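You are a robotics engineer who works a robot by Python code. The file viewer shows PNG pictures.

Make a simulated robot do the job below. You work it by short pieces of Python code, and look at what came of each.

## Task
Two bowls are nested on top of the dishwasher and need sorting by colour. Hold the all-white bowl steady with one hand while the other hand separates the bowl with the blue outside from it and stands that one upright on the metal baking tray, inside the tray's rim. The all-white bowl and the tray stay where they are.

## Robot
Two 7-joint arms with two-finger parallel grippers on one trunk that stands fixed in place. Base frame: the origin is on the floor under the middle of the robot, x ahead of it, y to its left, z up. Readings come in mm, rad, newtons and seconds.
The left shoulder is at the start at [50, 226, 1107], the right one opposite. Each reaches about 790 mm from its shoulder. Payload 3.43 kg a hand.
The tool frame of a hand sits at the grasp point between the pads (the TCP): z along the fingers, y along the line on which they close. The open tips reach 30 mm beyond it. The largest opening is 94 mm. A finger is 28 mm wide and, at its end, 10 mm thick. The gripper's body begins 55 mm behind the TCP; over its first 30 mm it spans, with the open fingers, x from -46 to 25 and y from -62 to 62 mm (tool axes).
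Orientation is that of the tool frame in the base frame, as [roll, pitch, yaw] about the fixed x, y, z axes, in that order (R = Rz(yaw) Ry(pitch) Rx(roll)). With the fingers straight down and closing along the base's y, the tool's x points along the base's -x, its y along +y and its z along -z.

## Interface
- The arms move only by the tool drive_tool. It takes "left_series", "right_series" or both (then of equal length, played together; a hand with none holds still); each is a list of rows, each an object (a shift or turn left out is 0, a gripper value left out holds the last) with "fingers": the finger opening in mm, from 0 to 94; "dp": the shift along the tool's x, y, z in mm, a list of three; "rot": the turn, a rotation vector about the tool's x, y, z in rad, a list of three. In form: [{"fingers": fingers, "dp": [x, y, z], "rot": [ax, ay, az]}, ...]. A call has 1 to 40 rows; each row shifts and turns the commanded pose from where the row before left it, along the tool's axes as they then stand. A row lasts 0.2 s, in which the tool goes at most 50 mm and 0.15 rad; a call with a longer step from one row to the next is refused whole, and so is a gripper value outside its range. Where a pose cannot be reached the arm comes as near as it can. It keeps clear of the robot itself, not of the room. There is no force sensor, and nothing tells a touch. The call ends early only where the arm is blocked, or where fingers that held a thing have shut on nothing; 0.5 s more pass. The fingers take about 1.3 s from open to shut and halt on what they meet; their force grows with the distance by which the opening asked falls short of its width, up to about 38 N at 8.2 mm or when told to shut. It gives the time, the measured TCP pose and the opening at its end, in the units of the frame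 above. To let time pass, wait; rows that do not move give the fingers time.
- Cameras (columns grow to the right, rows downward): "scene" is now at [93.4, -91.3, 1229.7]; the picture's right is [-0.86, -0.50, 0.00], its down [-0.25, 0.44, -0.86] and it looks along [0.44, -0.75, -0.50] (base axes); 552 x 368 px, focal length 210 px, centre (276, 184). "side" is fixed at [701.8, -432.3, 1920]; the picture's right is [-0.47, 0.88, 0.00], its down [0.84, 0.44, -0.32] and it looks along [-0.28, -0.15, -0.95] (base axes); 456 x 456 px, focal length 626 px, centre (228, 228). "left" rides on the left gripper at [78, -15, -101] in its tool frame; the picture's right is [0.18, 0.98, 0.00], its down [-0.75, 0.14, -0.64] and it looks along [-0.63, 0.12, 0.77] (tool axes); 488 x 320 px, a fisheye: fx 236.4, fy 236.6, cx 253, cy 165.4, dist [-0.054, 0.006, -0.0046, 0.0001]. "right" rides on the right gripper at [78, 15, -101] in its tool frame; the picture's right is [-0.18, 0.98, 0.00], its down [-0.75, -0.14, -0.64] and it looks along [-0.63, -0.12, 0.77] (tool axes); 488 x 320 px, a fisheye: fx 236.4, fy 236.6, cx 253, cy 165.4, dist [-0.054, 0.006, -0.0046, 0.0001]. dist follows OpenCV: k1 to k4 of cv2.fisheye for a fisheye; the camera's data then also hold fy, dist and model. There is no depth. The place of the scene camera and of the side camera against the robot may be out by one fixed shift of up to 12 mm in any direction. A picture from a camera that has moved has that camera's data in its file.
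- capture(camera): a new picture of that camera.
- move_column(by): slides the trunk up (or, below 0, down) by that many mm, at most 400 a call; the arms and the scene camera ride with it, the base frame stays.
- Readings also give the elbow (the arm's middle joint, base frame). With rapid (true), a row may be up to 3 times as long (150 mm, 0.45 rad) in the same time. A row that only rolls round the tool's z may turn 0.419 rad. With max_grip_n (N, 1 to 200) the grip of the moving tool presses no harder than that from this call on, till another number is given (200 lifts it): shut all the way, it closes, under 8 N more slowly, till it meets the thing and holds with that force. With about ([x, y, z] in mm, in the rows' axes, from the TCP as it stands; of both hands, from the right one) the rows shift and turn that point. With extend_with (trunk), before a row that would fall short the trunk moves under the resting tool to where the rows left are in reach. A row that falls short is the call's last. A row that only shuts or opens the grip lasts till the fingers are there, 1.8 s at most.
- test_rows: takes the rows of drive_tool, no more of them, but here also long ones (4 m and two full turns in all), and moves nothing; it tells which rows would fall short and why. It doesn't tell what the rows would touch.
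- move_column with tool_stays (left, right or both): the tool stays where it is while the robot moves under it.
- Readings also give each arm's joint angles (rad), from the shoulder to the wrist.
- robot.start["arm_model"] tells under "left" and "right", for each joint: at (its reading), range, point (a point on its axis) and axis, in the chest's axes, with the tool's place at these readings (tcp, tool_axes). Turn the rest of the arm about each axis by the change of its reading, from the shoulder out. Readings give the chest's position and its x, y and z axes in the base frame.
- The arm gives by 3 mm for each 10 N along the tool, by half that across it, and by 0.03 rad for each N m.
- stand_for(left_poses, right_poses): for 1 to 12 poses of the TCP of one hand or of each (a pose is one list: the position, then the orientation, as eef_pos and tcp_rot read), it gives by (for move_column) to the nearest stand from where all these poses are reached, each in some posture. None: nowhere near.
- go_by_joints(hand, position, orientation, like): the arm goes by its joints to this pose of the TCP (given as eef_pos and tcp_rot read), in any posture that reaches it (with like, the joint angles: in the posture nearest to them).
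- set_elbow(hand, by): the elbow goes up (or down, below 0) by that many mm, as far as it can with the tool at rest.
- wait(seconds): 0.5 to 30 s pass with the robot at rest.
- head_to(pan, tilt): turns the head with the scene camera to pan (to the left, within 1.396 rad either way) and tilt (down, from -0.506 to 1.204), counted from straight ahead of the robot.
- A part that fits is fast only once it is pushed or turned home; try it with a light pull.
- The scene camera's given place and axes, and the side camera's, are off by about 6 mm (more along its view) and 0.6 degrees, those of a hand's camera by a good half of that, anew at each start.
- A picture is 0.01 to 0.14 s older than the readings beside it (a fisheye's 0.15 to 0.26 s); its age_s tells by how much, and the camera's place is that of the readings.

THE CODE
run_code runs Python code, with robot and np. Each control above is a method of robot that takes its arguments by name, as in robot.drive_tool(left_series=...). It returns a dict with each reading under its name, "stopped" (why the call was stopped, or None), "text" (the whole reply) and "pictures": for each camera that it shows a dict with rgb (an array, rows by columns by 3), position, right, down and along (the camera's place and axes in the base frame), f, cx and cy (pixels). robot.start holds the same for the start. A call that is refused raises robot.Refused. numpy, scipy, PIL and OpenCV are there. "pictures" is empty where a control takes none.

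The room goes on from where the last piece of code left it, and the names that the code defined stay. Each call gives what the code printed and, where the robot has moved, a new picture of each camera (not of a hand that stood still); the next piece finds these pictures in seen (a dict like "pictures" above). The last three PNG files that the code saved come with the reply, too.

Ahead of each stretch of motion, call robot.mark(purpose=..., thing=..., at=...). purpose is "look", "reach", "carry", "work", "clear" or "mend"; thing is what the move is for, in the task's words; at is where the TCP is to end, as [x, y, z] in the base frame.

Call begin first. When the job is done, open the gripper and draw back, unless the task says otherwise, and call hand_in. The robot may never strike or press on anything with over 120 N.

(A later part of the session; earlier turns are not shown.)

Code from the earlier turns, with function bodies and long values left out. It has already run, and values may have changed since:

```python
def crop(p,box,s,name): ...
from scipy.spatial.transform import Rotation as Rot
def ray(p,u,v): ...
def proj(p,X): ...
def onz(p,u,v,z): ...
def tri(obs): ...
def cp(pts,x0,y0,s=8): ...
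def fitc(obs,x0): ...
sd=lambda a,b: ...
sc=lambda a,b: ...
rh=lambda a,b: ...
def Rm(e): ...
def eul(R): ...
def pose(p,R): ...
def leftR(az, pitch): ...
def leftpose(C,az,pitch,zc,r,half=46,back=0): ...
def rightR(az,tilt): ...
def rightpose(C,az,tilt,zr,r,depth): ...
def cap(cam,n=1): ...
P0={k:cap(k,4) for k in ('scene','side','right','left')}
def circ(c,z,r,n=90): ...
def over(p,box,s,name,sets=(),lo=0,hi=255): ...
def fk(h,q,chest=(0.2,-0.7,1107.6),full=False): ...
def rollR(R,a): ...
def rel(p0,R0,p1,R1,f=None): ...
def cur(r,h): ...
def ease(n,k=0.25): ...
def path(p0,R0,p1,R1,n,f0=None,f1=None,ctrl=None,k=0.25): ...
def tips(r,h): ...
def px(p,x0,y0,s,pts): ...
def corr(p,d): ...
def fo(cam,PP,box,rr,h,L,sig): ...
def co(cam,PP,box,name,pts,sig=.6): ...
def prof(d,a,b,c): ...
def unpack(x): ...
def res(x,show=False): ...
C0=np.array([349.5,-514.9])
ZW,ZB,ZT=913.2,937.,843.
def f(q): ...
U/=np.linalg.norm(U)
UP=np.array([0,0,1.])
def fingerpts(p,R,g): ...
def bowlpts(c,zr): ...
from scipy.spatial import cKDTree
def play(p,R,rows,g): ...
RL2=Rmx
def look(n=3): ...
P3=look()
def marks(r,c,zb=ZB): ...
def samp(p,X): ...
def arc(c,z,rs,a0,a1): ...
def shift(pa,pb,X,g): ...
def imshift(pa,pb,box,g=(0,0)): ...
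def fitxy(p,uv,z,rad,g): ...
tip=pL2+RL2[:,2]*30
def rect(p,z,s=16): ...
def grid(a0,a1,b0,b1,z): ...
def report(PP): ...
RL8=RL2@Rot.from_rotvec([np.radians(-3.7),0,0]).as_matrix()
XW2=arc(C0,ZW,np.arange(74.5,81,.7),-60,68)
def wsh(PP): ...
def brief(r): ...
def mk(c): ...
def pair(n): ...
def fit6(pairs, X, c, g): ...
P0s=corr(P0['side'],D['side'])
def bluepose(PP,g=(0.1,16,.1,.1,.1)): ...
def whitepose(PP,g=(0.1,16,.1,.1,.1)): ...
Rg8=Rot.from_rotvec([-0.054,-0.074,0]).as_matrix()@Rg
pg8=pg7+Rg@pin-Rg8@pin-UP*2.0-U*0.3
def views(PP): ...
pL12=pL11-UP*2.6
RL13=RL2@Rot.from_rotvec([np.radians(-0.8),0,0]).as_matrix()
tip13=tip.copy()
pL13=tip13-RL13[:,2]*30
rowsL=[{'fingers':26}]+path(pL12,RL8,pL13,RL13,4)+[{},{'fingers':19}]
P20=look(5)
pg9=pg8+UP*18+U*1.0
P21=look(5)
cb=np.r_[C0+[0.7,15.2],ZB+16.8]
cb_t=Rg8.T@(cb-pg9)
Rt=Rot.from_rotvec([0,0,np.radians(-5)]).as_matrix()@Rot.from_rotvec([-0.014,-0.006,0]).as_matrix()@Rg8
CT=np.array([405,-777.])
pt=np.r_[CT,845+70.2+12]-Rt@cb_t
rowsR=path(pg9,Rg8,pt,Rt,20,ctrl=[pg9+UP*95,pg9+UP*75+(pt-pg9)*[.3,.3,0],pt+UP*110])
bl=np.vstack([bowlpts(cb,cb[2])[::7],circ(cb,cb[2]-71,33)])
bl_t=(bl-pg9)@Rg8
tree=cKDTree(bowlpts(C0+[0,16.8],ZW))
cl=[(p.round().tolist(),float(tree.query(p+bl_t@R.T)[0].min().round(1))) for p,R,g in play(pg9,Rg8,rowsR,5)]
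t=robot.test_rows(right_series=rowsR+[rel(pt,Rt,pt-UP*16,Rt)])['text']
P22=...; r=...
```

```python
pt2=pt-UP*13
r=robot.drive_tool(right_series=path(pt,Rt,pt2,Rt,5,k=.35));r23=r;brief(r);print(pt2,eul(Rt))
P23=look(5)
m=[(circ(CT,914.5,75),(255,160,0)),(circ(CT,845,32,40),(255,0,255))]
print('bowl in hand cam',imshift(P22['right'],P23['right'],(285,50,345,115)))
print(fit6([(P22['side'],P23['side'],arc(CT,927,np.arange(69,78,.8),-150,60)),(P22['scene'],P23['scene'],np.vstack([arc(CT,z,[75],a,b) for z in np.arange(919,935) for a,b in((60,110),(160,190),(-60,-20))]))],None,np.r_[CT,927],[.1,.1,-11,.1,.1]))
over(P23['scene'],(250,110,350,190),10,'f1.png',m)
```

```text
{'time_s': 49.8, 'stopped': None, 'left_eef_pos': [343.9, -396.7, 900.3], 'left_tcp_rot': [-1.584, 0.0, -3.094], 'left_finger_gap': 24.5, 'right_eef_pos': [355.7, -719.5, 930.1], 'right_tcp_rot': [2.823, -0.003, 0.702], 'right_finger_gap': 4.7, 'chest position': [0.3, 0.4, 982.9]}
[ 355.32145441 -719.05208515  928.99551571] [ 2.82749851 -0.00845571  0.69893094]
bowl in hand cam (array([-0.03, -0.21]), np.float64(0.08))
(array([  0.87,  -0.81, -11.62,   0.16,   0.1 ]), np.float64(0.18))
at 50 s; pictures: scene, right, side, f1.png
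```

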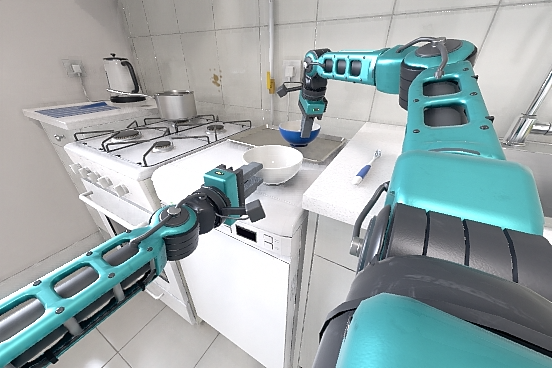

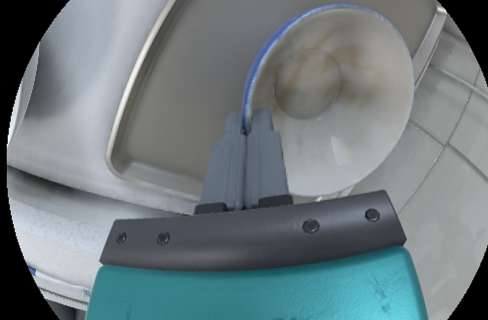

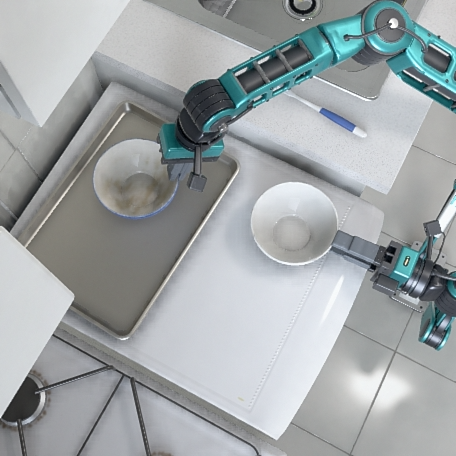

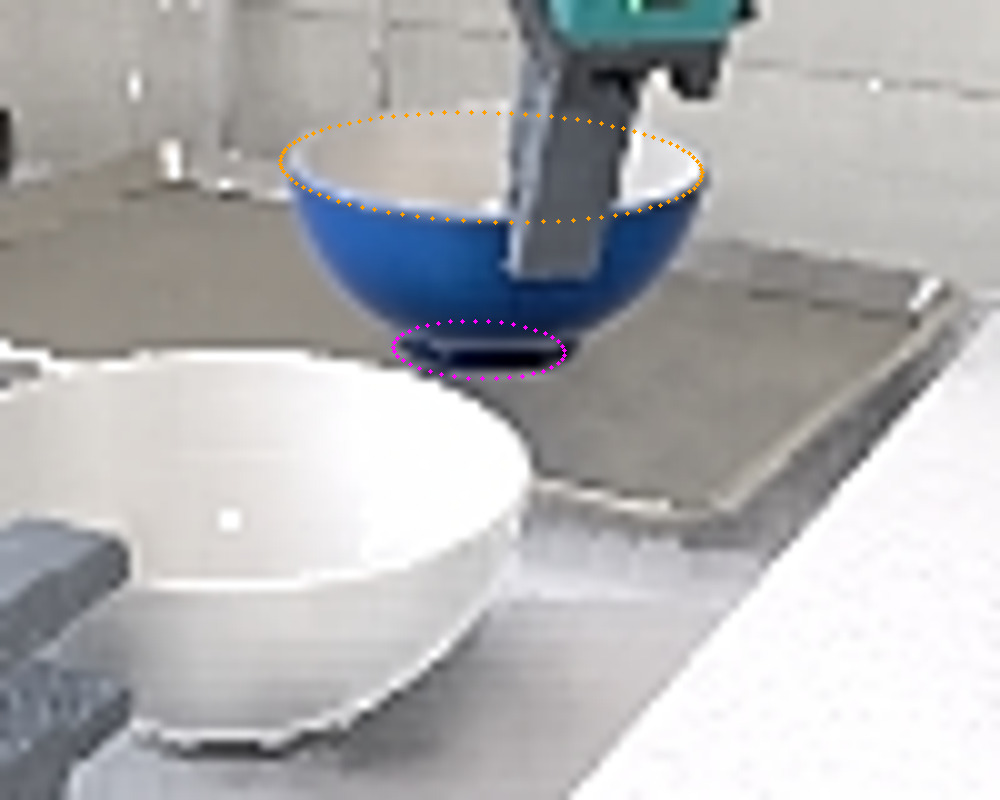

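```python
pt3=pt2-UP*1.2
r=robot.drive_tool(right_series=[rel(pt2,Rt,pt3,Rt)]);brief(r)
robot.mark(purpose="clear",thing="bowl with the blue outside",at=[float(v) for v in pt3-Rt[:,2]*40])
r=robot.drive_tool(right_series=[{'fingers':30}]);brief(r)
Cw=C0+[-0.3,16.8]
pw=np.r_[Cw,ZW]-Rt@cb_t
pL14=pL13+U*80
rowsR=path(pt3,Rt,pw,Rt,18,ctrl=[pt3-Rt[:,2]*60,pt3-Rt[:,2]*75,pw-Rt[:,2]*75,pw-Rt[:,2]*60],k=.3)
rowsL=[{'fingers':40},{},{},{}]+path(pL13,RL13,pL14,RL13,8)+[{}]*6
tree=cKDTree(np.vstack([bowlpts(Cw,ZW),bowlpts(CT+[-1,0],915)]))
cl=[(p.round().tolist(),float(tree.query(fingerpts(p,R,g))[0].min().round(1))) for p,R,g in play(pt3,Rt,rowsR,30)];print(cl)
t=robot.test_rows(left_series=rowsL,right_series=rowsR)['text'];print(t)
if 'every row' in t and min(c[1] for c in cl)>6 and r['right_finger_gap']>27:
    robot.mark(purpose="reach",thing="all-white bowl",at=[float(v) for v in pw])
    r=robot.drive_tool(left_series=rowsL,right_series=rowsR);r24=r;brief(r);print(pw)
    P24=look(5)
    m=[(circ(Cw,ZW,75),(0,200,0)),(circ(C0,ZW,75),(255,0,0)),(circ(CT,914.5,75),(255,160,0))]
    over(P24['scene'],(230,105,350,195),9,'g1.png',m);over(P24['side'],(80,120,360,290),4,'g2.png',m);over(P24['right'],(150,0,450,220),4,'g3.png',m[:1])
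```

```text
{'time_s': 50.3, 'stopped': None, 'left_eef_pos': [343.9, -396.7, 900.3], 'left_tcp_rot': [-1.584, 0.0, -3.094], 'left_finger_gap': 24.5, 'right_eef_pos': [355.9, -720.0, 930.1], 'right_tcp_rot': [2.824, -0.006, 0.702], 'right_finger_gap': 4.7, 'chest position': [0.2, 0.5, 982.9]}
{'time_s': 51.0, 'stopped': None, 'left_eef_pos': [343.8, -396.7, 900.3], 'left_tcp_rot': [-1.584, 0.0, -3.094], 'left_finger_gap': 24.5, 'right_eef_pos': [357.5, -719.2, 929.2], 'right_tcp_rot': [2.823, -0.006, 0.694], 'right_finger_gap': 30.3, 'chest position': [0.2, 0.5, 982.9]}
[([355.0, -719.0, 930.0], 10.8), ([354.0, -717.0, 936.0], 11.4), ([352.0, -714.0, 945.0], 13.2), ([349.0, -708.0, 956.0], 18.3), ([344.0, -697.0, 967.0], 28.6), ([338.0, -674.0, 978.0], 43.8), ([331.0, -643.0, 985.0], 62.1), ([322.0, -605.0, 989.0], 42.6), ([314.0, -564.0, 990.0], 40.9), ([306.0, -524.0, 989.0], 39.7), ([300.0, -488.0, 985.0], 35.4), ([295.0, -461.0, 978.0], 28.7), ([294.0, -443.0, 967.0], 22.7), ([294.0, -437.0, 956.0], 16.1), ([296.0, -437.0, 945.0], 12.3), ([298.0, -438.0, 936.0], 11.4), ([299.0, -440.0, 930.0], 10.9), ([300.0, -440.0, 928.0], 10.8)]
every row is in reach
{'time_s': 54.9, 'stopped': None, 'left_eef_pos': [338.0, -315.7, 901.4], 'left_tcp_rot': [-1.584, 0.0, -3.094], 'left_finger_gap': 40.2, 'right_eef_pos': [301.0, -441.3, 928.5], 'right_tcp_rot': [2.823, -0.006, 0.694], 'right_finger_gap': 30.3, 'chest position': [0.2, 0.5, 982.7]}
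[ 299.52145441 -440.15208515  927.99551571]
at 55 s; pictures: scene, right, left, side, g1.png, g2.png, g3.png
```

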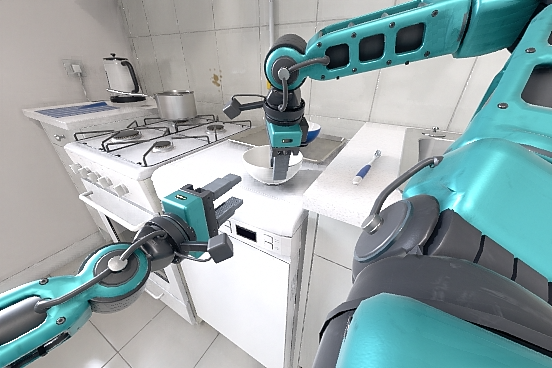

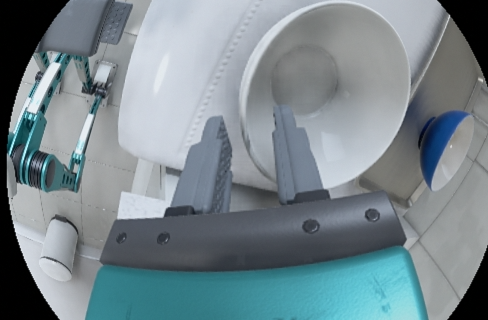

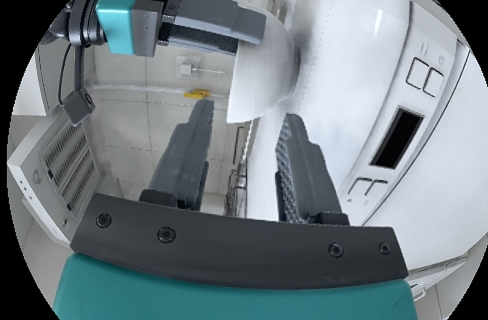

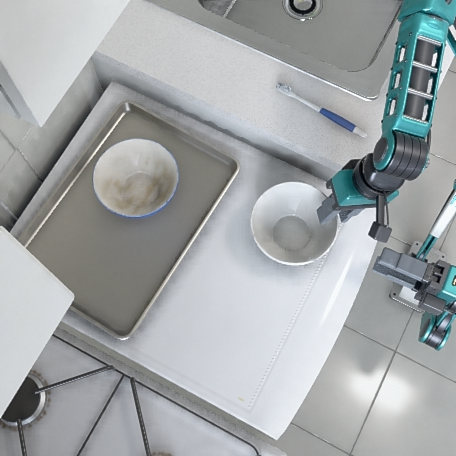

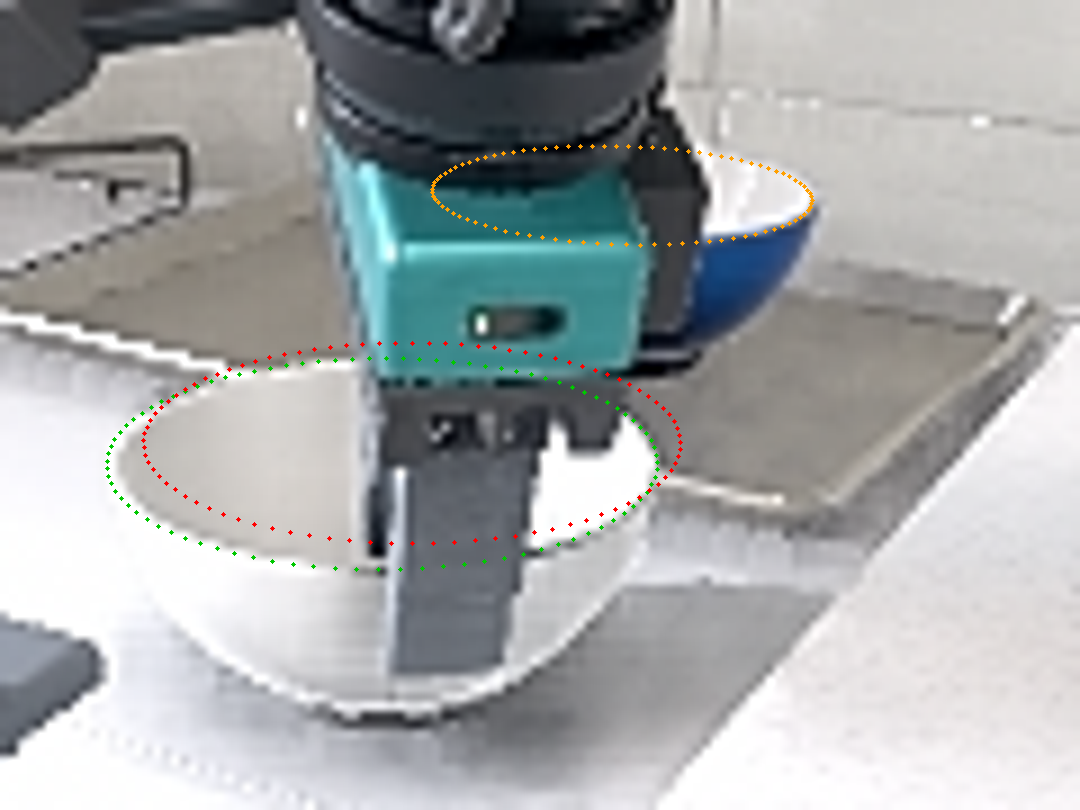

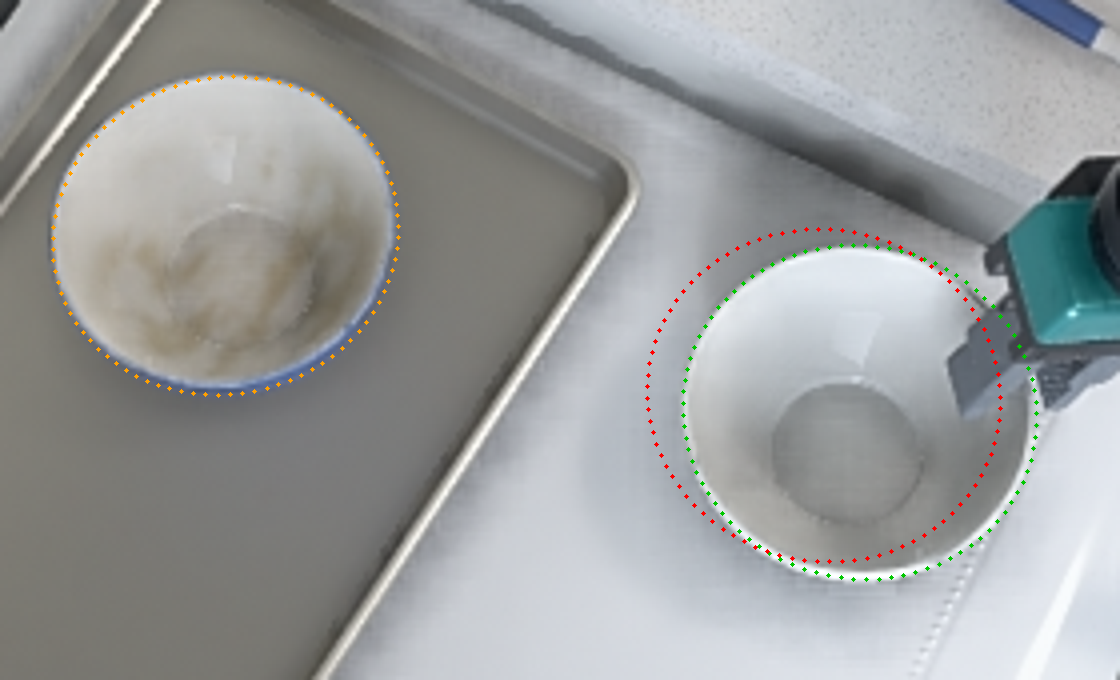

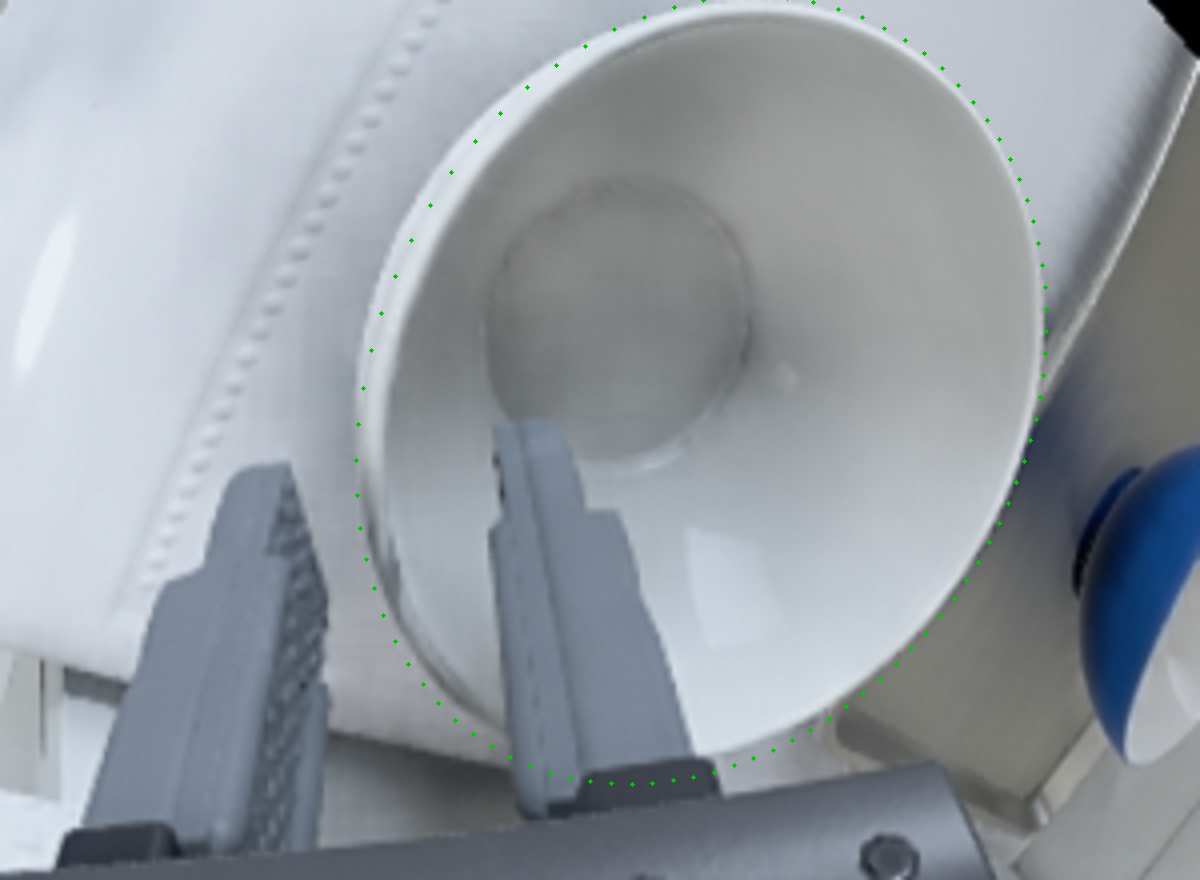

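```python
r=robot.drive_tool(right_series=[{'fingers':0}]);brief(r)
pw2=pw+np.r_[C0-Cw,0]
if 2<r['right_finger_gap']<9:
    robot.mark(purpose="carry",thing="all-white bowl (back to where it stood)",at=[float(v) for v in pw2])
    r=robot.drive_tool(right_series=path(pw,Rt,pw2,Rt,6,ctrl=[pw+UP*2.5,pw2+UP*2.5],k=.35));brief(r)
    pe=pw2-Rt[:,2]*110+U*25
    robot.mark(purpose="clear",thing="all-white bowl",at=[float(v) for v in pe])
    r=robot.drive_tool(right_series=[{'fingers':34}]+path(pw2,Rt,pe,Rt,9,ctrl=[pw2-Rt[:,2]*70]));brief(r)
P25=look(5)
m=[(circ(C0,ZW,75),(255,0,0)),(circ(CT,914.5,75),(255,160,0))]
print('white vs start',shift(P3['side'],P25['side'],XW2,[.1,.1]),'moved back by',shift(P24['side'],P25['side'],arc(Cw,ZW,np.arange(68,80,.8),-170,80),[.3,-16.8]))
print('tray px',imshift(P0['side'],P25['side'],(105,315,145,345)),imshift(P0['side'],P25['side'],(110,95,145,125)),'brush px',imshift(P0['side'],P25['side'],(272,78,345,128)))
over(P25['scene'],(210,100,390,200),6,'h1.png',m);over(P25['side'],(10,70,390,350),3,'h2.png',m)
```

```text
{'time_s': 55.9, 'stopped': None, 'left_eef_pos': [338.1, -315.7, 901.3], 'left_tcp_rot': [-1.584, 0.0, -3.094], 'left_finger_gap': 40.2, 'right_eef_pos': [301.1, -441.2, 928.1], 'right_tcp_rot': [2.825, -0.006, 0.696], 'right_finger_gap': 3.8, 'chest position': [0.3, 0.5, 982.7]}
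{'time_s': 57.4, 'stopped': None, 'left_eef_pos': [338.0, -315.6, 901.4], 'left_tcp_rot': [-1.584, 0.002, -3.094], 'left_finger_gap': 40.2, 'right_eef_pos': [300.1, -456.6, 928.0], 'right_tcp_rot': [2.828, -0.005, 0.694], 'right_finger_gap': 3.8, 'chest position': [0.2, 0.6, 982.7]}
{'time_s': 61.1, 'stopped': None, 'left_eef_pos': [338.0, -315.7, 901.4], 'left_tcp_rot': [-1.584, 0.0, -3.094], 'left_finger_gap': 40.2, 'right_eef_pos': [274.9, -406.2, 1031.4], 'right_tcp_rot': [2.828, -0.005, 0.696], 'right_finger_gap': 34.0, 'chest position': [0.2, 0.5, 982.8]}
white vs start (array([ 0.18, -1.9 ]), np.float64(0.44)) moved back by (array([  0.32, -17.52]), np.float64(0.25))
tray px (array([0.03, 0.  ]), np.float64(0.04)) (array([-0.24,  0.18]), np.float64(0.56)) brush px (array([-0.09,  0.01]), np.float64(0.38))
at 61 s; pictures: scene, right, side, h1.png, h2.png
```

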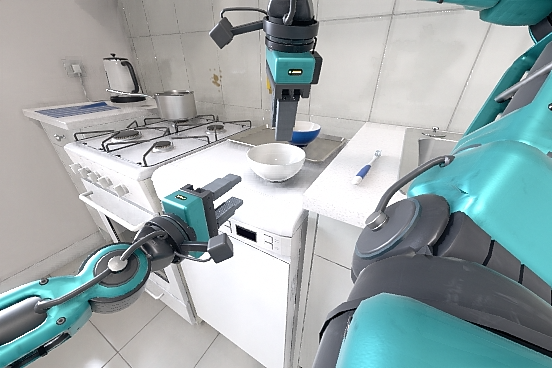

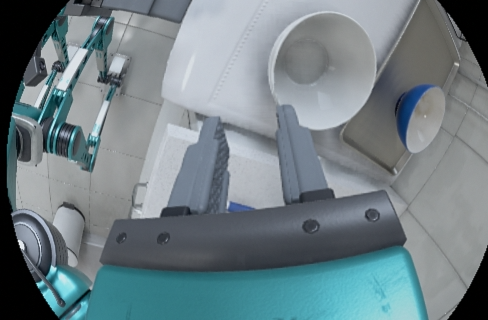

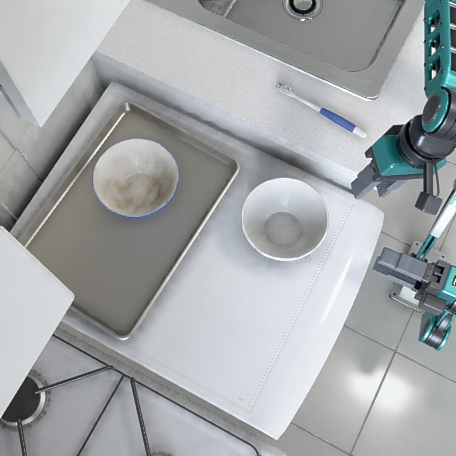

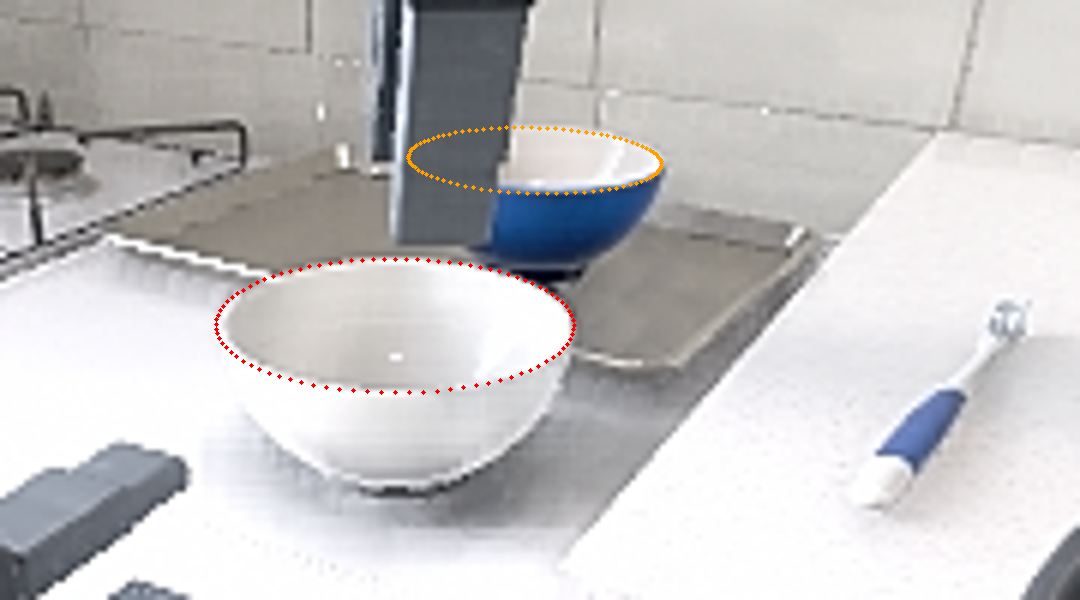

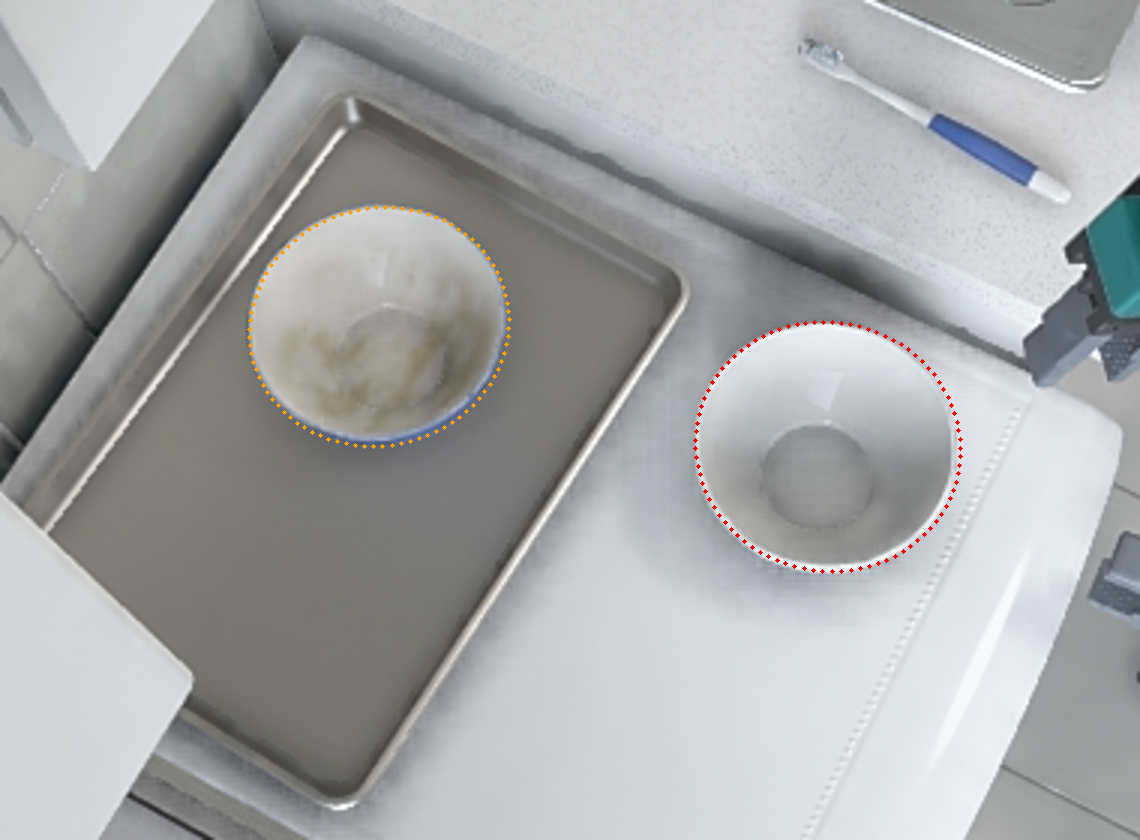

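Request:
hand_in()

```text
Handed in.
```

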